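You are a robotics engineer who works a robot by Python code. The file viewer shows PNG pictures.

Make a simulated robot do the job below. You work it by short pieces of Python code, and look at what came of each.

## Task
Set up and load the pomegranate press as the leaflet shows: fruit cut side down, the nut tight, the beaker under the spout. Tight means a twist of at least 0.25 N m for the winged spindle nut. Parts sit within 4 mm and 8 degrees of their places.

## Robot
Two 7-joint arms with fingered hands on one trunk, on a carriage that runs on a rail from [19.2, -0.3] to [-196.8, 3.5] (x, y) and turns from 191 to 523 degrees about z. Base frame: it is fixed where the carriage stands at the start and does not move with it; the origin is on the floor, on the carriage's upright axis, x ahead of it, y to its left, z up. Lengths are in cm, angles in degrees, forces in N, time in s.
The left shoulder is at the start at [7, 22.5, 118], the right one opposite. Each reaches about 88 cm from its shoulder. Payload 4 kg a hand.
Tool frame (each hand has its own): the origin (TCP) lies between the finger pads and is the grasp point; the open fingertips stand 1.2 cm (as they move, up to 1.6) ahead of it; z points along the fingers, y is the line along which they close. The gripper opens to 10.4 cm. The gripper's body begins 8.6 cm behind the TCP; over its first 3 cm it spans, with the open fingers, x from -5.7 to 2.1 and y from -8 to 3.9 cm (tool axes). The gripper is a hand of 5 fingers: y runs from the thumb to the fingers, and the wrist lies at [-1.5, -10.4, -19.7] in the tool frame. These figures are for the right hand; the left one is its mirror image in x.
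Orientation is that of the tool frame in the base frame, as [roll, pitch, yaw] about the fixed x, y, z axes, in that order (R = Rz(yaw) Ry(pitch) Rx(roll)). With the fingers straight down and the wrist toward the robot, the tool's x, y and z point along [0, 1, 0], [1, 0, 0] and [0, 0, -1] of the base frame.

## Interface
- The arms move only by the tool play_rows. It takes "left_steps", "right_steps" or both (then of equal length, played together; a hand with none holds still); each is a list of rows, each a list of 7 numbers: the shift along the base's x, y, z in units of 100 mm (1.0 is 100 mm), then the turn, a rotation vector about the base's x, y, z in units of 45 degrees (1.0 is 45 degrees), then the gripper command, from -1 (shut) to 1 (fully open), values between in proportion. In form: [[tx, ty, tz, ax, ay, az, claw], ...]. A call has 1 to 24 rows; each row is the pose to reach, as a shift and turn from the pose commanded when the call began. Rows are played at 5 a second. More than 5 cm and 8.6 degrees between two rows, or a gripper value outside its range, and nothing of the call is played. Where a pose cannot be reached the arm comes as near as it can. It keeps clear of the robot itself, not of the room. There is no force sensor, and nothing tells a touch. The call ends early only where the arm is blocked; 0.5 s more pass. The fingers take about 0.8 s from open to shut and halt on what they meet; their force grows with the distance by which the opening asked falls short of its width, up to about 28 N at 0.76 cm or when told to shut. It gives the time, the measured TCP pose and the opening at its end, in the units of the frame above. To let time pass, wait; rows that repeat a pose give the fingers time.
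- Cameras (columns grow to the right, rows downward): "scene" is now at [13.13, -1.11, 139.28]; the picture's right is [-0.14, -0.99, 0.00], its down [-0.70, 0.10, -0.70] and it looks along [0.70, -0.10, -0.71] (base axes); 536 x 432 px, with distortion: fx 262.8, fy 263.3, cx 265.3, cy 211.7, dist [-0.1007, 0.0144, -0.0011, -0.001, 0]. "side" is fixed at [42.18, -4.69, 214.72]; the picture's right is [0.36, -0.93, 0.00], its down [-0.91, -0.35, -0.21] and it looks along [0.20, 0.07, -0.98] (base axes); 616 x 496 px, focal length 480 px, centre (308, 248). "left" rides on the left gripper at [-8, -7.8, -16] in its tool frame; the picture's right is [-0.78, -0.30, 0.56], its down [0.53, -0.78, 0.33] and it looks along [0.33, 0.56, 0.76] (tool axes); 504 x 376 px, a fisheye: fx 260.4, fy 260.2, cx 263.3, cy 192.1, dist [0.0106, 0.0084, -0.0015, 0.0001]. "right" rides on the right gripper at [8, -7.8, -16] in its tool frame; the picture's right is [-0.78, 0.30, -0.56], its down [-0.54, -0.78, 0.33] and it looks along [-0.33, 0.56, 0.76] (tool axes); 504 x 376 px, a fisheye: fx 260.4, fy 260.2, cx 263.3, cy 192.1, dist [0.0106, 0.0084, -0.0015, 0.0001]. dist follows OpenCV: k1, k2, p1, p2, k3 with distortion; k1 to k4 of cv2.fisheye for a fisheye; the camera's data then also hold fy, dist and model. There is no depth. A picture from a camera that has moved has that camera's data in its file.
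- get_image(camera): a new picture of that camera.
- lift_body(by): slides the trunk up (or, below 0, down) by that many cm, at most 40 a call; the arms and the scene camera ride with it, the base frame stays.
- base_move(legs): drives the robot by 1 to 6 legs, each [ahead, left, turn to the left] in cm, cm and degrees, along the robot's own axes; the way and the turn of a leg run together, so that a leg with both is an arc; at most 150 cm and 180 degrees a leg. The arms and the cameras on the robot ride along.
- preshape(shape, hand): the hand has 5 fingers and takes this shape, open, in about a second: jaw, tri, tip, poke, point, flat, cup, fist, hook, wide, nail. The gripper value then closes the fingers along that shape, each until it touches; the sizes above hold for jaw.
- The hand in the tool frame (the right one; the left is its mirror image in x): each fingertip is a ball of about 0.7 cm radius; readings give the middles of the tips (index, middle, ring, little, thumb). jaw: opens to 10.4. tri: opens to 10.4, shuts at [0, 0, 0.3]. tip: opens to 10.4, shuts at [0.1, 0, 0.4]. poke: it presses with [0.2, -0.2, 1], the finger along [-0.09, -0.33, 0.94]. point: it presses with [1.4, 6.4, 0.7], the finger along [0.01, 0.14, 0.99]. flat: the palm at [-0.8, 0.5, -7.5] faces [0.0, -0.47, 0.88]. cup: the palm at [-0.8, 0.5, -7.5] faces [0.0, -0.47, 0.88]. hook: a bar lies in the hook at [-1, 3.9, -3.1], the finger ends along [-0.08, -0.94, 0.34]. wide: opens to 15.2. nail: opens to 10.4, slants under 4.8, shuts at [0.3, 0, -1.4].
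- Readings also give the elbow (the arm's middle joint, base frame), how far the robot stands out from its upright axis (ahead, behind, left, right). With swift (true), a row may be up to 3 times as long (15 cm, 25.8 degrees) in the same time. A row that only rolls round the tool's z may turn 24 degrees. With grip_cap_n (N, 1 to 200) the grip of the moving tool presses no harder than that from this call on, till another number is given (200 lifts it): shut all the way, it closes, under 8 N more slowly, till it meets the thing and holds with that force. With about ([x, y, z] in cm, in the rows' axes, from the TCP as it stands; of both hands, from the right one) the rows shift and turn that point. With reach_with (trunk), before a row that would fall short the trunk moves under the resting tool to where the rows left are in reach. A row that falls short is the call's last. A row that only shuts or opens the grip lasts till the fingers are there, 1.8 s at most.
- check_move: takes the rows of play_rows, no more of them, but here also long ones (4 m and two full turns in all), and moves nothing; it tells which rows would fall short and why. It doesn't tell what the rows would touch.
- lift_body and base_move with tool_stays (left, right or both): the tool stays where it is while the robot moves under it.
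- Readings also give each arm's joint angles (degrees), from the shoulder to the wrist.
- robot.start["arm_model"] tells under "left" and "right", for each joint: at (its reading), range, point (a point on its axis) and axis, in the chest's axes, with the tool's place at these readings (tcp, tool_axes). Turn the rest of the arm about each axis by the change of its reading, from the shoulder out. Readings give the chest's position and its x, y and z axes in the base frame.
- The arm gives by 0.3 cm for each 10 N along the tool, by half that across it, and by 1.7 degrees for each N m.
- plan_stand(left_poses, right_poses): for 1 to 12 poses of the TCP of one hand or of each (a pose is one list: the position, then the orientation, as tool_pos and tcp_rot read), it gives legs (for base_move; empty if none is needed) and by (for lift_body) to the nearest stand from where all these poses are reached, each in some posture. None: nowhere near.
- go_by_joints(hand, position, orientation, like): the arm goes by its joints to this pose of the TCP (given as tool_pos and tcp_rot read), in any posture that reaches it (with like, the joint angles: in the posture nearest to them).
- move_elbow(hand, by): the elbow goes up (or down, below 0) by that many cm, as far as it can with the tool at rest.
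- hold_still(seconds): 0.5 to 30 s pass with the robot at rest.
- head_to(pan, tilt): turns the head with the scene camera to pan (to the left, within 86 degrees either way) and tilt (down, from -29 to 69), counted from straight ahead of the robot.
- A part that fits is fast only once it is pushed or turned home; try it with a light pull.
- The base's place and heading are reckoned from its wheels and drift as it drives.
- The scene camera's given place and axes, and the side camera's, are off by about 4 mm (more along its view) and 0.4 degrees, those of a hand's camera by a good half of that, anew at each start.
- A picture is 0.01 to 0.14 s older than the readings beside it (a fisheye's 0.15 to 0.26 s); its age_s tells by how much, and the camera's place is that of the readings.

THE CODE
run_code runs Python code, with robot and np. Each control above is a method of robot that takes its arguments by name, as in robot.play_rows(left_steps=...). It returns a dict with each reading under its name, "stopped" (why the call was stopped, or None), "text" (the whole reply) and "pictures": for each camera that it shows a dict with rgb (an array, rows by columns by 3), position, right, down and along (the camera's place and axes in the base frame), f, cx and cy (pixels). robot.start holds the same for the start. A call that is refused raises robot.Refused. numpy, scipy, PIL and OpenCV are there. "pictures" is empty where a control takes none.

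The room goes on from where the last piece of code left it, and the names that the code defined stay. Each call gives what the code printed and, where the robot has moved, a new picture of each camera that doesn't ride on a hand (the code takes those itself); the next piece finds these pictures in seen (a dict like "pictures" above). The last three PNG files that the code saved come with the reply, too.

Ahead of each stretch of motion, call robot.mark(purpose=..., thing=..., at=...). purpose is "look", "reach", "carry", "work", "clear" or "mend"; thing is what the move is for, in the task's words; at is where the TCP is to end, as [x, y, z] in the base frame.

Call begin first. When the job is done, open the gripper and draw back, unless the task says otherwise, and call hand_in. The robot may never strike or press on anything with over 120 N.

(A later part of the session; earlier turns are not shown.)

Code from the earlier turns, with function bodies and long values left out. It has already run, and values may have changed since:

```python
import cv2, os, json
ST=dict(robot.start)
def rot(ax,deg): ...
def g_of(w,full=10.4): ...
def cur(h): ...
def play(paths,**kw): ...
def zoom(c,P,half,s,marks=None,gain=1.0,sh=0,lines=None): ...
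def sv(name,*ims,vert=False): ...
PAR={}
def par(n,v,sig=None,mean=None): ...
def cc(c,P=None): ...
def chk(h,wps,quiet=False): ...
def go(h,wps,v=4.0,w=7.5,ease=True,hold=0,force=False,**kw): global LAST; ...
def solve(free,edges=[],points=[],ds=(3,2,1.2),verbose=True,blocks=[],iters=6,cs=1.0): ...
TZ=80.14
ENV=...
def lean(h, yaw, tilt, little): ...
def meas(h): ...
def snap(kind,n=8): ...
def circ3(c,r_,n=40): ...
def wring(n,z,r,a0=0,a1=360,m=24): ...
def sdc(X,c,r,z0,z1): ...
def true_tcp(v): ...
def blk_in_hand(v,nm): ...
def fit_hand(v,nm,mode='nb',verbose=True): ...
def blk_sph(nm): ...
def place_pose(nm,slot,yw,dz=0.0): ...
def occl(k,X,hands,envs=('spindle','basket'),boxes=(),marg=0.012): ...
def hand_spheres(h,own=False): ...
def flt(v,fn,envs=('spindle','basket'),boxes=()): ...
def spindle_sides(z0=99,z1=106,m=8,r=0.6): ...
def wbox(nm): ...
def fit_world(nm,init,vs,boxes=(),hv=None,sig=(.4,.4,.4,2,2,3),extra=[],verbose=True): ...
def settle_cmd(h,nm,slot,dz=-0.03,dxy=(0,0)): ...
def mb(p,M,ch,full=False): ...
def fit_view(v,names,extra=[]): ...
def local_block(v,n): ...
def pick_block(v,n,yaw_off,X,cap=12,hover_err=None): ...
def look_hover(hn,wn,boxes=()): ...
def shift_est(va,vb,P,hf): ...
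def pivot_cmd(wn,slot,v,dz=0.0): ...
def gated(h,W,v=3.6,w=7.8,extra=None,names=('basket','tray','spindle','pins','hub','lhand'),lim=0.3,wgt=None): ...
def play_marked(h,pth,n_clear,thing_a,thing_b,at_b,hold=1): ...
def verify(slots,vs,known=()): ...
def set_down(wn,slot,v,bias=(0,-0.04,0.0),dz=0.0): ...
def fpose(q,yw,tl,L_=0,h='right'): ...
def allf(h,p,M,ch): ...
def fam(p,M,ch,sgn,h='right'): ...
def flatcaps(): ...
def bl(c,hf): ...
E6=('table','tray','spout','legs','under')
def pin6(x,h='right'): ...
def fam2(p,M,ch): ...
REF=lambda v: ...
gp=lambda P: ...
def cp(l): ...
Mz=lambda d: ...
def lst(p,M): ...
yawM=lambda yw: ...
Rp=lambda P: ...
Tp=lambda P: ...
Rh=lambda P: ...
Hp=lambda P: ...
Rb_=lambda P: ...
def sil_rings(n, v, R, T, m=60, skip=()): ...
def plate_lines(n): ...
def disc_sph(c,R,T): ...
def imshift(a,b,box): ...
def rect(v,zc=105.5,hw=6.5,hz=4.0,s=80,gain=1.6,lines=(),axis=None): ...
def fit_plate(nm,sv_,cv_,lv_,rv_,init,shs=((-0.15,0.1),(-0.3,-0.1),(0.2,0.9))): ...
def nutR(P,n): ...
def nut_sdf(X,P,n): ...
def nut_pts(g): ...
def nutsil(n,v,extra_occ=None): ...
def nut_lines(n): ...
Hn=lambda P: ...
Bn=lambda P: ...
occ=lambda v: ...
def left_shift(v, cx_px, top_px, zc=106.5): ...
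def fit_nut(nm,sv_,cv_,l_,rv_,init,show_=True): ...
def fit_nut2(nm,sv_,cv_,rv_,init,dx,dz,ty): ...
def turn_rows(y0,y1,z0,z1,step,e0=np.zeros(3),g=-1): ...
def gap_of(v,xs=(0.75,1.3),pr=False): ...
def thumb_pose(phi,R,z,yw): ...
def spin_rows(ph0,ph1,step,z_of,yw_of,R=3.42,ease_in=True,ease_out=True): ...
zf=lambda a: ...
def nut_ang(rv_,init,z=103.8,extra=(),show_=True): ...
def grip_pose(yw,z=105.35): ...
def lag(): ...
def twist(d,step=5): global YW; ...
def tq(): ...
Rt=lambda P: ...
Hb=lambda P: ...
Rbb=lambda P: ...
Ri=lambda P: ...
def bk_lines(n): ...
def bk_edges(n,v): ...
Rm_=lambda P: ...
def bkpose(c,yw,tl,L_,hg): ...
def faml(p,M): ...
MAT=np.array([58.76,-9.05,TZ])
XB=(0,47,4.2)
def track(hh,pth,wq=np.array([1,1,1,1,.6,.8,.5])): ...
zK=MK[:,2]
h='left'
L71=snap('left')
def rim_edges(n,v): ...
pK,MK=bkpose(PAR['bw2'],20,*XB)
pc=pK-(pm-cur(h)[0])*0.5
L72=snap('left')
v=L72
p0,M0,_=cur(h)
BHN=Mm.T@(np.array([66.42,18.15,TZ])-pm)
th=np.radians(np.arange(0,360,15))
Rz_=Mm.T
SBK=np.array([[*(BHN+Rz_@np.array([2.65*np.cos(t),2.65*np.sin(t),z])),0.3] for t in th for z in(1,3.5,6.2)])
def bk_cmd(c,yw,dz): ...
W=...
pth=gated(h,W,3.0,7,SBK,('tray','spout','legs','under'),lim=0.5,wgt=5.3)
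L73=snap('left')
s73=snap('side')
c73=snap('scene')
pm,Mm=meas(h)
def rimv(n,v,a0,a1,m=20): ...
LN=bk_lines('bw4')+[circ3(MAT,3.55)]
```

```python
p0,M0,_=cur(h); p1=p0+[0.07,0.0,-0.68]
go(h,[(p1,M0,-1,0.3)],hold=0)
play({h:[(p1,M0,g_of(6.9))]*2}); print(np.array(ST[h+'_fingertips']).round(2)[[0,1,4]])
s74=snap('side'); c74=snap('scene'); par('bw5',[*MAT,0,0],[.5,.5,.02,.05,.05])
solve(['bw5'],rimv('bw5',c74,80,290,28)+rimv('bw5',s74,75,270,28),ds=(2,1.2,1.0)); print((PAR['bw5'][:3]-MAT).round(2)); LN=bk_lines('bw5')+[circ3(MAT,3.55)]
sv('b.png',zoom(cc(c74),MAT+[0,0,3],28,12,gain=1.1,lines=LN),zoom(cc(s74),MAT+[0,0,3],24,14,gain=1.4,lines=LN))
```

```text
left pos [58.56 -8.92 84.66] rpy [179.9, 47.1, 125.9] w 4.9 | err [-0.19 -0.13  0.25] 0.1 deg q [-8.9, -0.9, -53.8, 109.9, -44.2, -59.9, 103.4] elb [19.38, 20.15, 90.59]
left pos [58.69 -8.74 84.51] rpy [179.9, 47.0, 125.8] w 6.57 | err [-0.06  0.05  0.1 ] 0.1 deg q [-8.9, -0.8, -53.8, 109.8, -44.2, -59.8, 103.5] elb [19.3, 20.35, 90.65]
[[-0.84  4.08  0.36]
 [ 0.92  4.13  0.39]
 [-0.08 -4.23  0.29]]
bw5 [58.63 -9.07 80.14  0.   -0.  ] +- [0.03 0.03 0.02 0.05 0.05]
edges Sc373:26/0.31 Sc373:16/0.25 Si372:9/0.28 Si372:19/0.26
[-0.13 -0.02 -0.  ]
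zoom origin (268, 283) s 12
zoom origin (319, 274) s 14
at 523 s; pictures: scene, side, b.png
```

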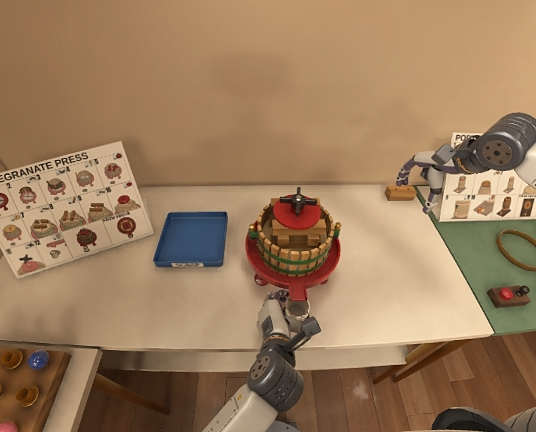

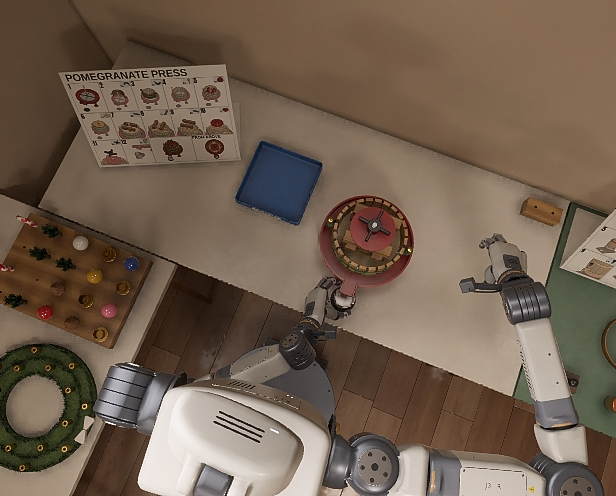

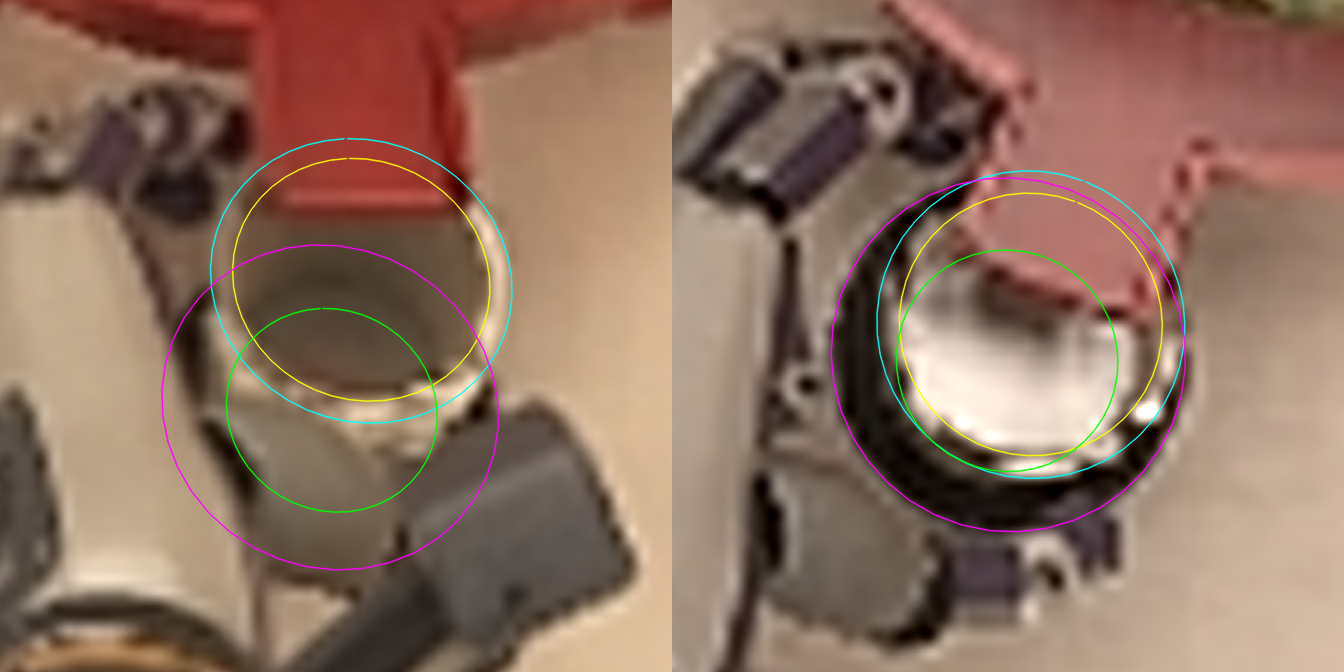

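```python
p0,M0,g0=cur(h); ENV['beaker']=lambda X:sdc(X,PAR['bw5'][:2],2.9,80,86.6); bd_=np.array([np.cos(np.radians(130)),np.sin(np.radians(130)),0])
W=[(p0+2.2*bd_+[0,0,0.3],M0,g_of(7.6),1.3),(p0+6.0*bd_+[0,0,1.5],rot('z',-4)@M0,g_of(8.2),2.5),(np.array([57.5,8,91.]),lean(h,18,0,36),g_of(9)),(np.array([62,22,96.]),lean(h,8,0,25),g_of(9))]
pth=gated(h,W,3.5,7,None,E6+('beaker','basket','blue'),lim=0.3); assert chk(h,pth,True)
robot.mark(purpose='clear',thing='beaker',at=W[-1][0].round(1).tolist()); play({h:pth+[pth[-1]]})
s75=snap('side'); c75=snap('scene'); L75=snap('left'); R75=snap('right'); par('bw6',[*MAT,0,0],[.5,.5,.02,.05,.05])
solve(['bw6'],rimv('bw6',c75,70,290,28)+rimv('bw6',s75,75,270,28),ds=(2,1.2,1.0)); print((PAR['bw6'][:3]-MAT).round(2)); LN=bk_lines('bw6')+[circ3(MAT,3.55)]
sv('a.png',zoom(cc(c75),MAT+[0,0,3],28,12,gain=1.1,lines=LN),zoom(cc(s75),MAT+[0,0,3],24,14,gain=1.4,lines=LN))
sv('b.png',zoom(cc(c75),[70,-9,92],(62,80),6,gain=1.1),zoom(cc(s75),[70,-9,92],(62,80),6,gain=1.3))
sv('c.png',zoom(cc(L75),(252,188),(252,188),1.6,gain=1.2),zoom(cc(R75),(252,188),(252,188),1.6,gain=1.2))
```

```text
13 rows {'table': 2.7, 'tray': 0.84, 'spout': 1.67, 'under': 1.28, 'beaker': 0.6, 'basket': 2.58}
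left pos [61.76 22.1  95.92] rpy [179.7, 24.9, 97.7] w 8.63 | err [-0.24  0.1  -0.08] 0.3 deg q [14.9, 57.7, -27.6, 133.1, 41.7, -64.1, 64.1] elb [27.06, 51.31, 106.44]
bw6 [58.62 -9.04 80.14 -0.   -0.  ] +- [0.03 0.02 0.02 0.05 0.05]
edges Sc375:27/0.16 Sc375:23/0.21 Si374:12/0.37 Si374:22/0.26
[-0.14  0.01 -0.  ]
zoom origin (268, 283) s 12
zoom origin (319, 274) s 14
zoom origin (232, 172) s 6
zoom origin (298, 173) s 6
zoom origin (0, 0) s 1.6
zoom origin (0, 0) s 1.6
at 526 s; pictures: scene, side, a.png, b.png, c.png
```

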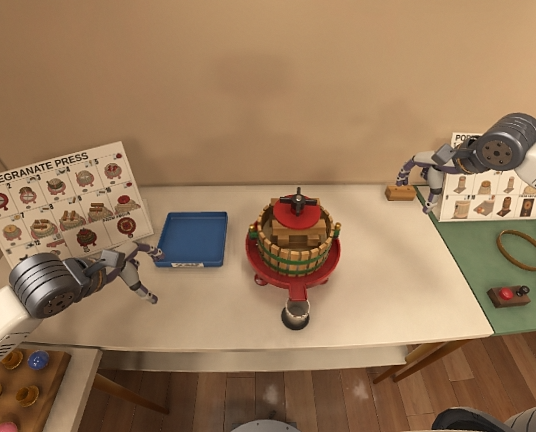

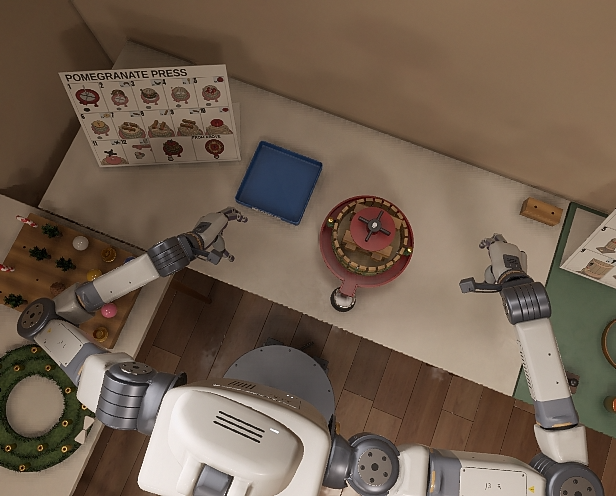

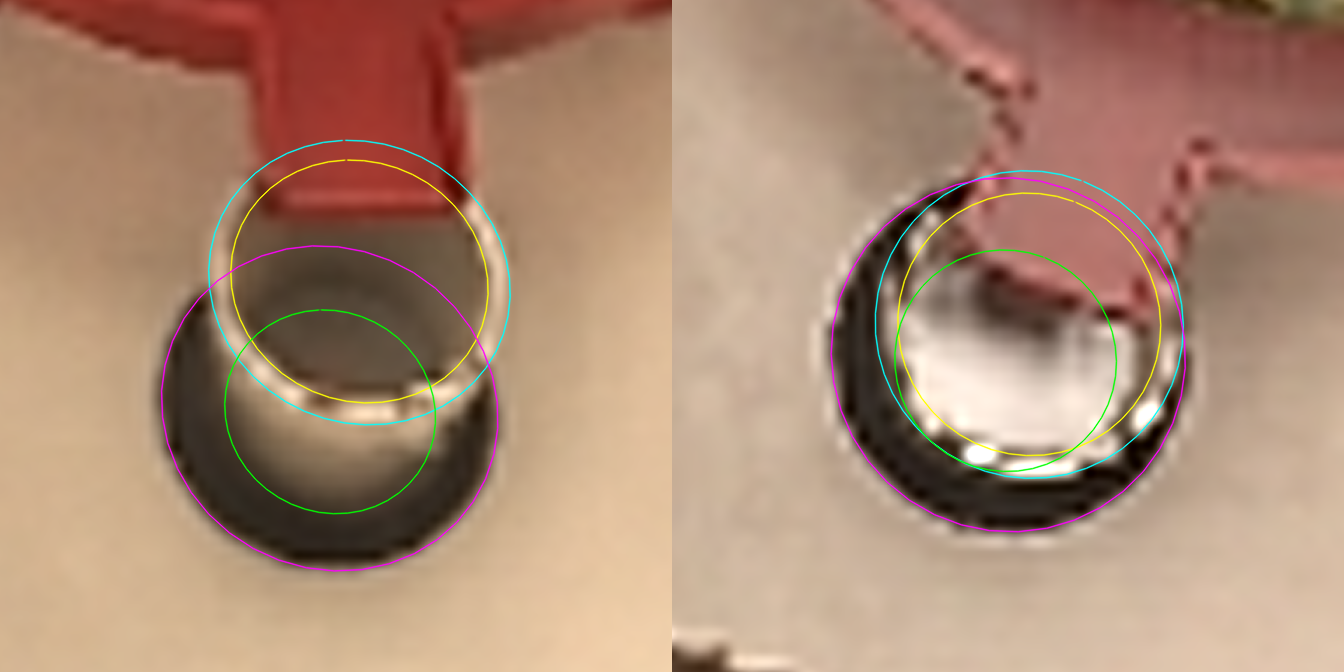

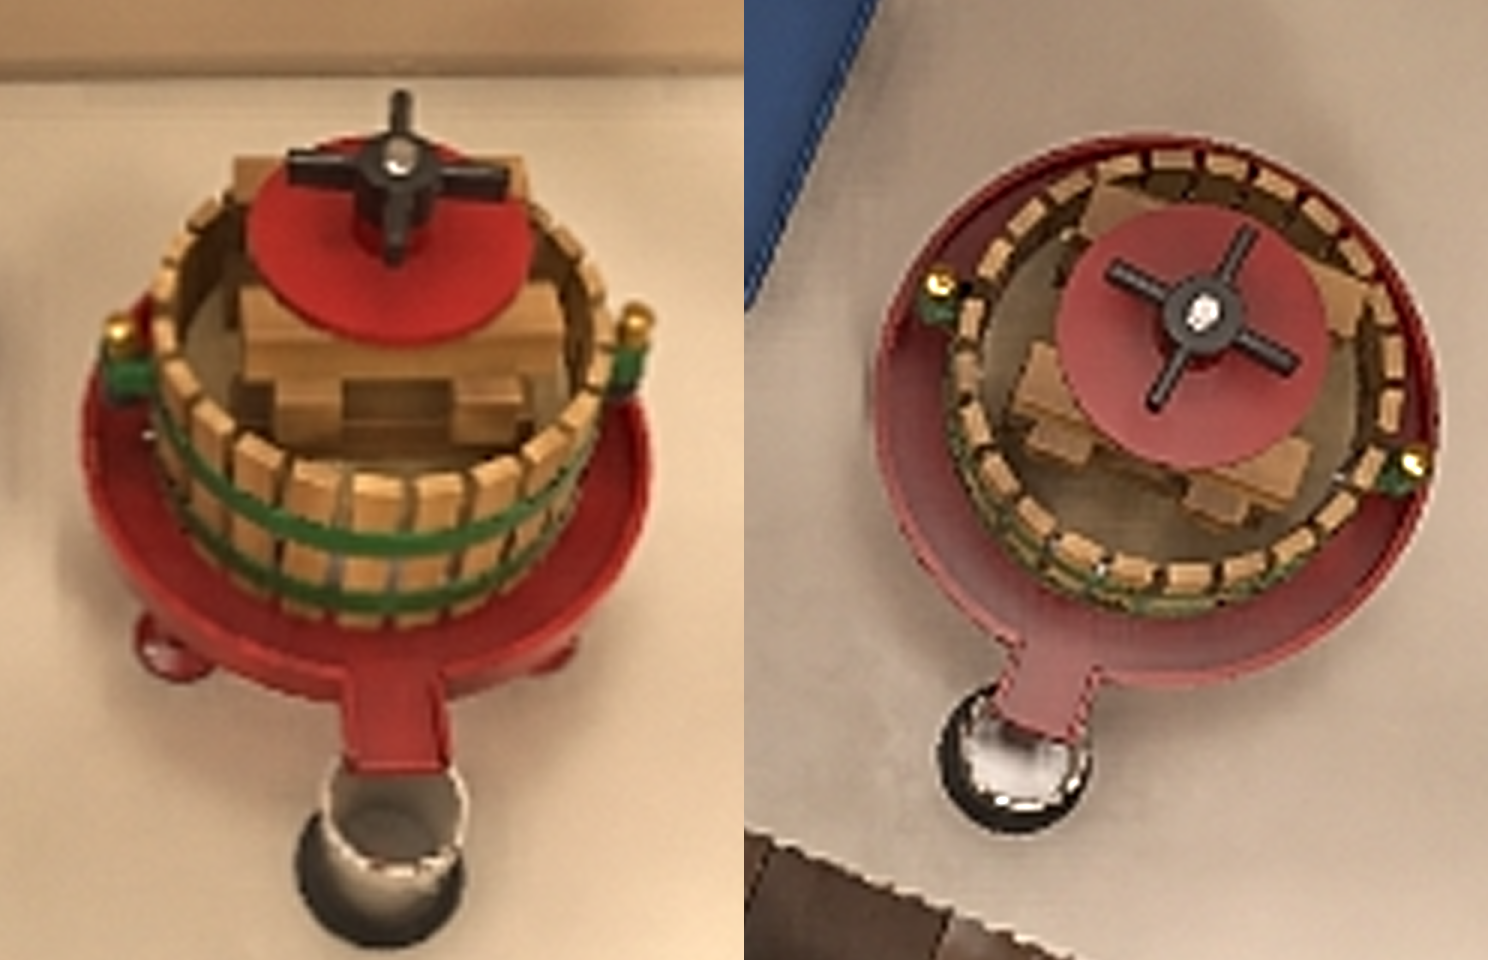

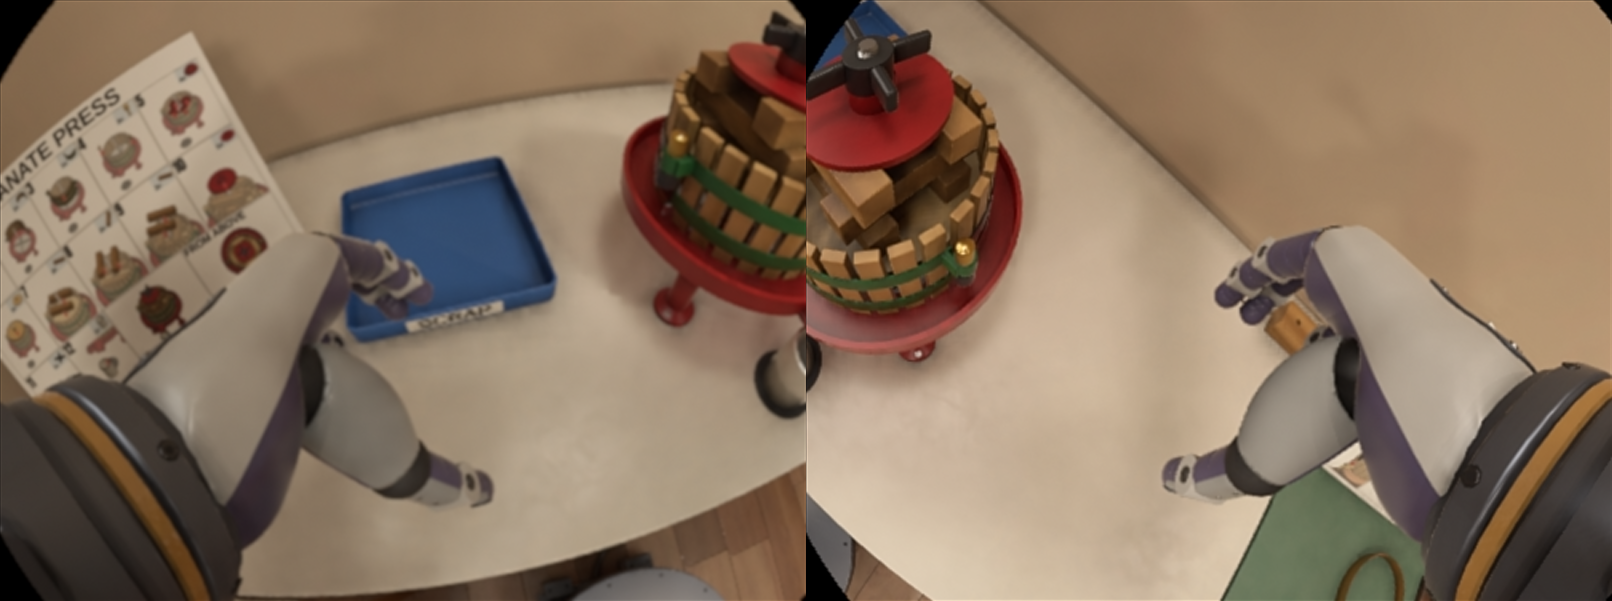

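```python
A_=robot.start['pictures']['side']['rgb'].astype(np.float32); B_=s75['rgb'].astype(np.float32); B_=B_*A_.mean()/B_.mean()
D_=np.abs(cv2.GaussianBlur(A_,(0,0),1)-cv2.GaussianBlur(B_,(0,0),1)).max(2)
up=lambda im:cv2.resize(np.clip(im,0,255).astype(np.uint8),None,fx=1.5,fy=1.5,interpolation=cv2.INTER_CUBIC)
sv('a.png',up(A_*1.3),up(B_*1.3)); sv('b.png',up(np.repeat(D_[...,None]*4,3,2)))
sv('c.png',zoom(cc(c75),(78,212),(80,72),7,gain=1.1))
print(ST['left_gripper_width'],ST['right_gripper_width'])
```

```text
zoom origin (-2, 140) s 7
8.63 7.75
at 526 s; pictures: a.png, b.png, c.png
```

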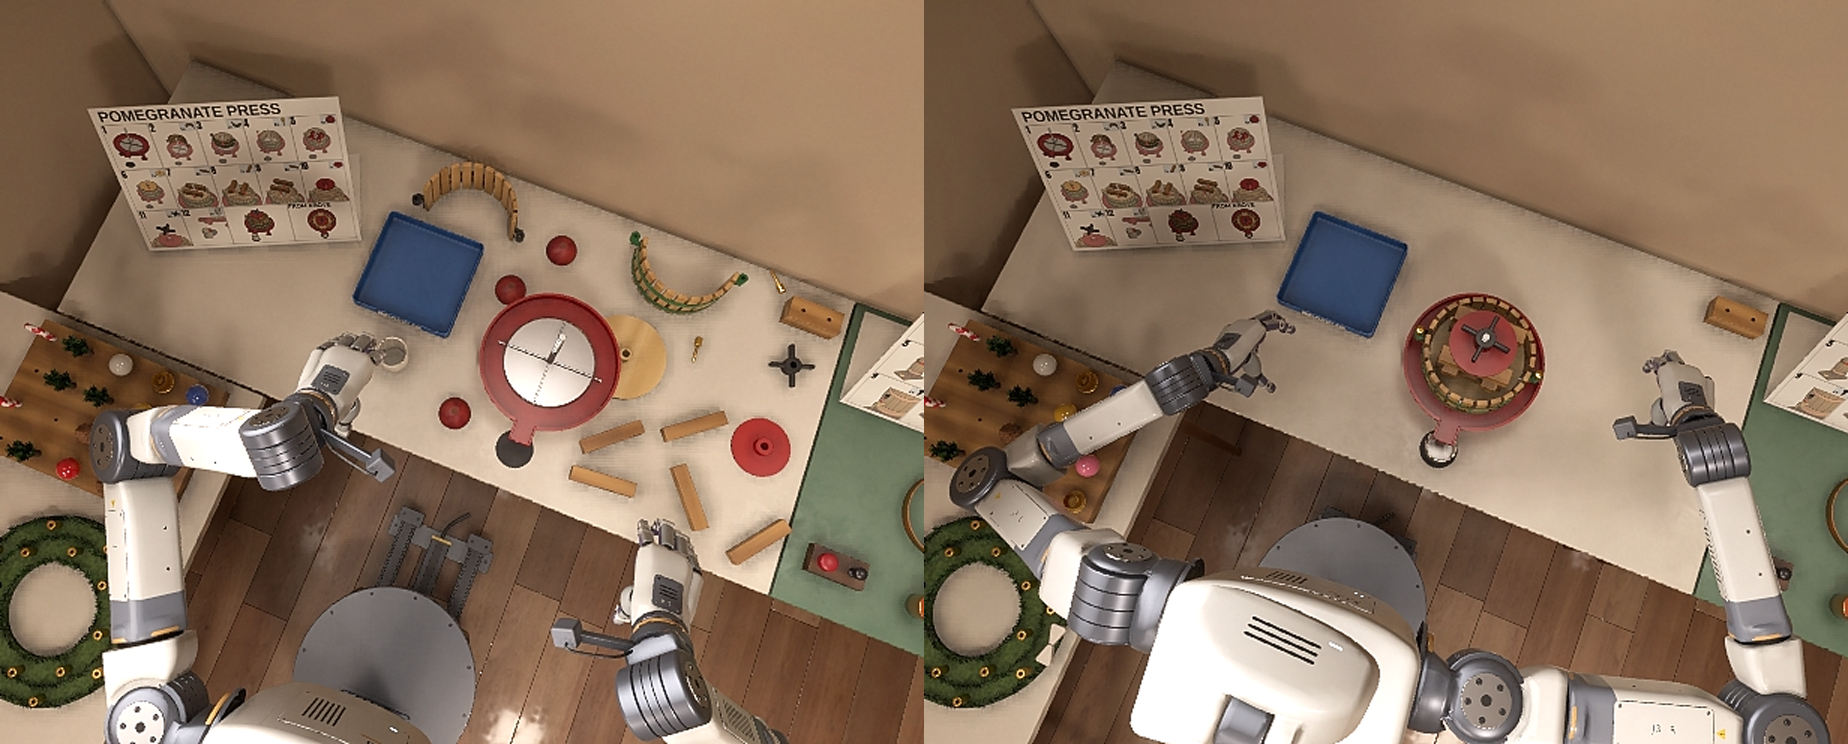

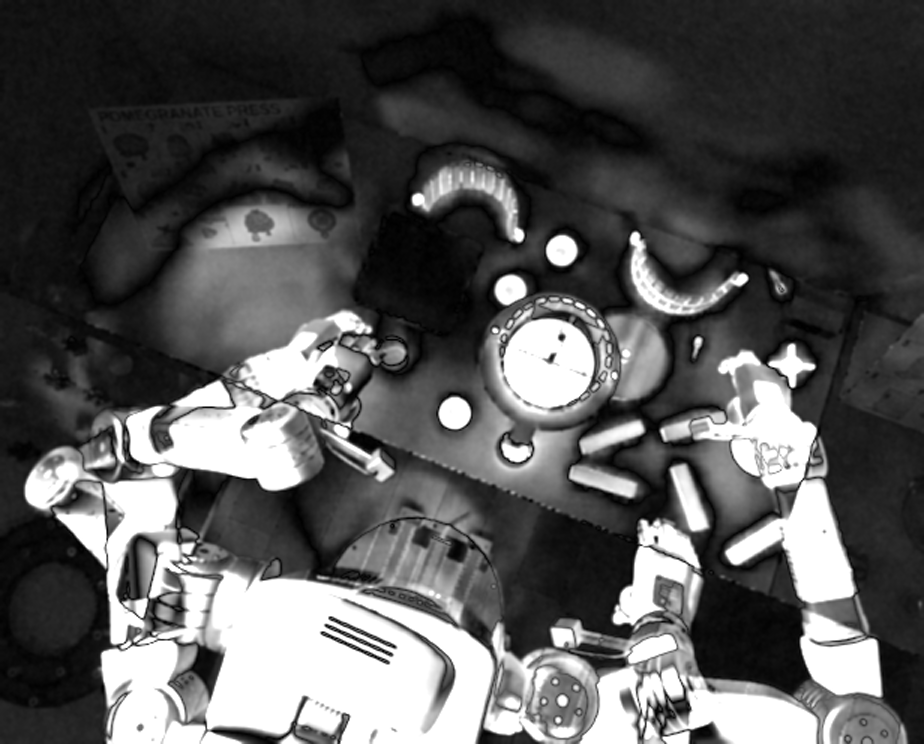

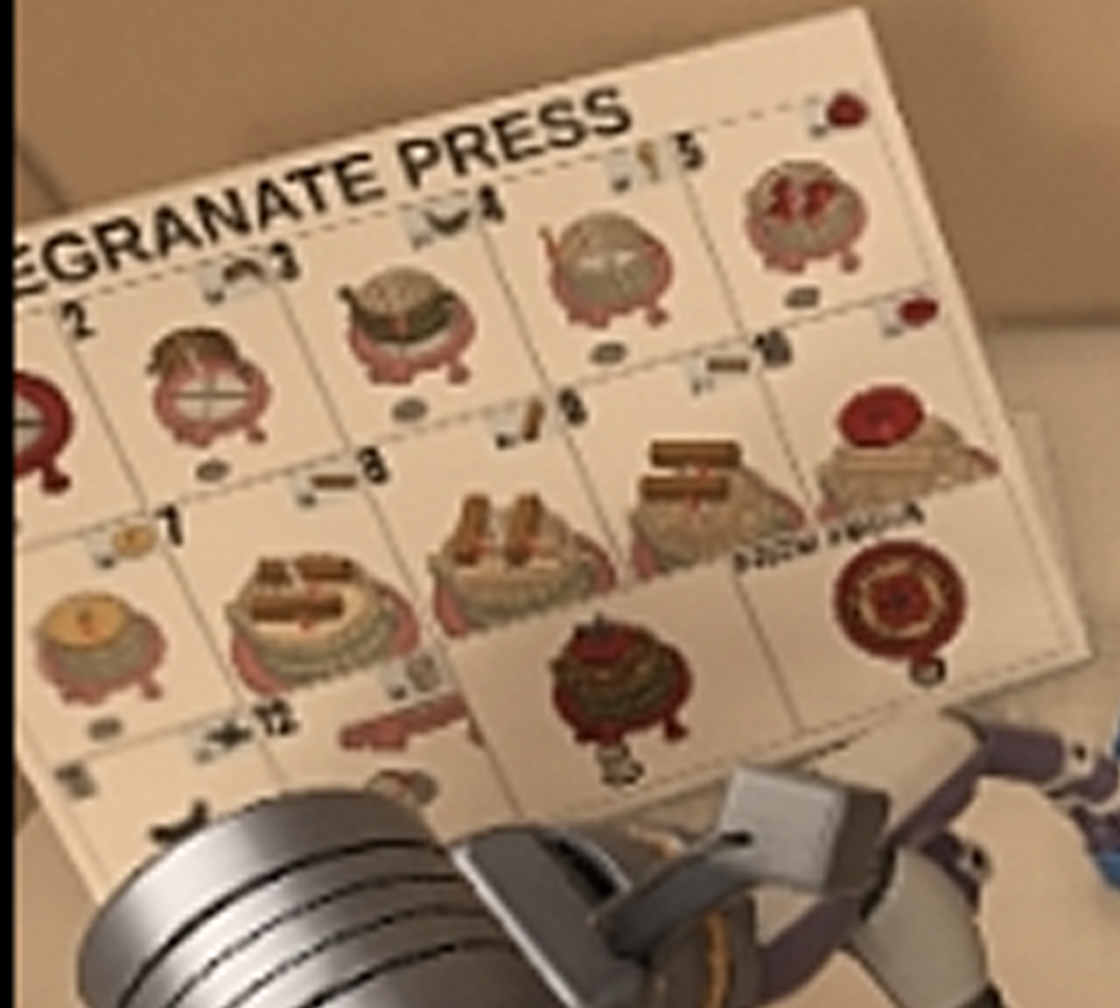

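Request:
hand_in()

```text
Handed in.
```

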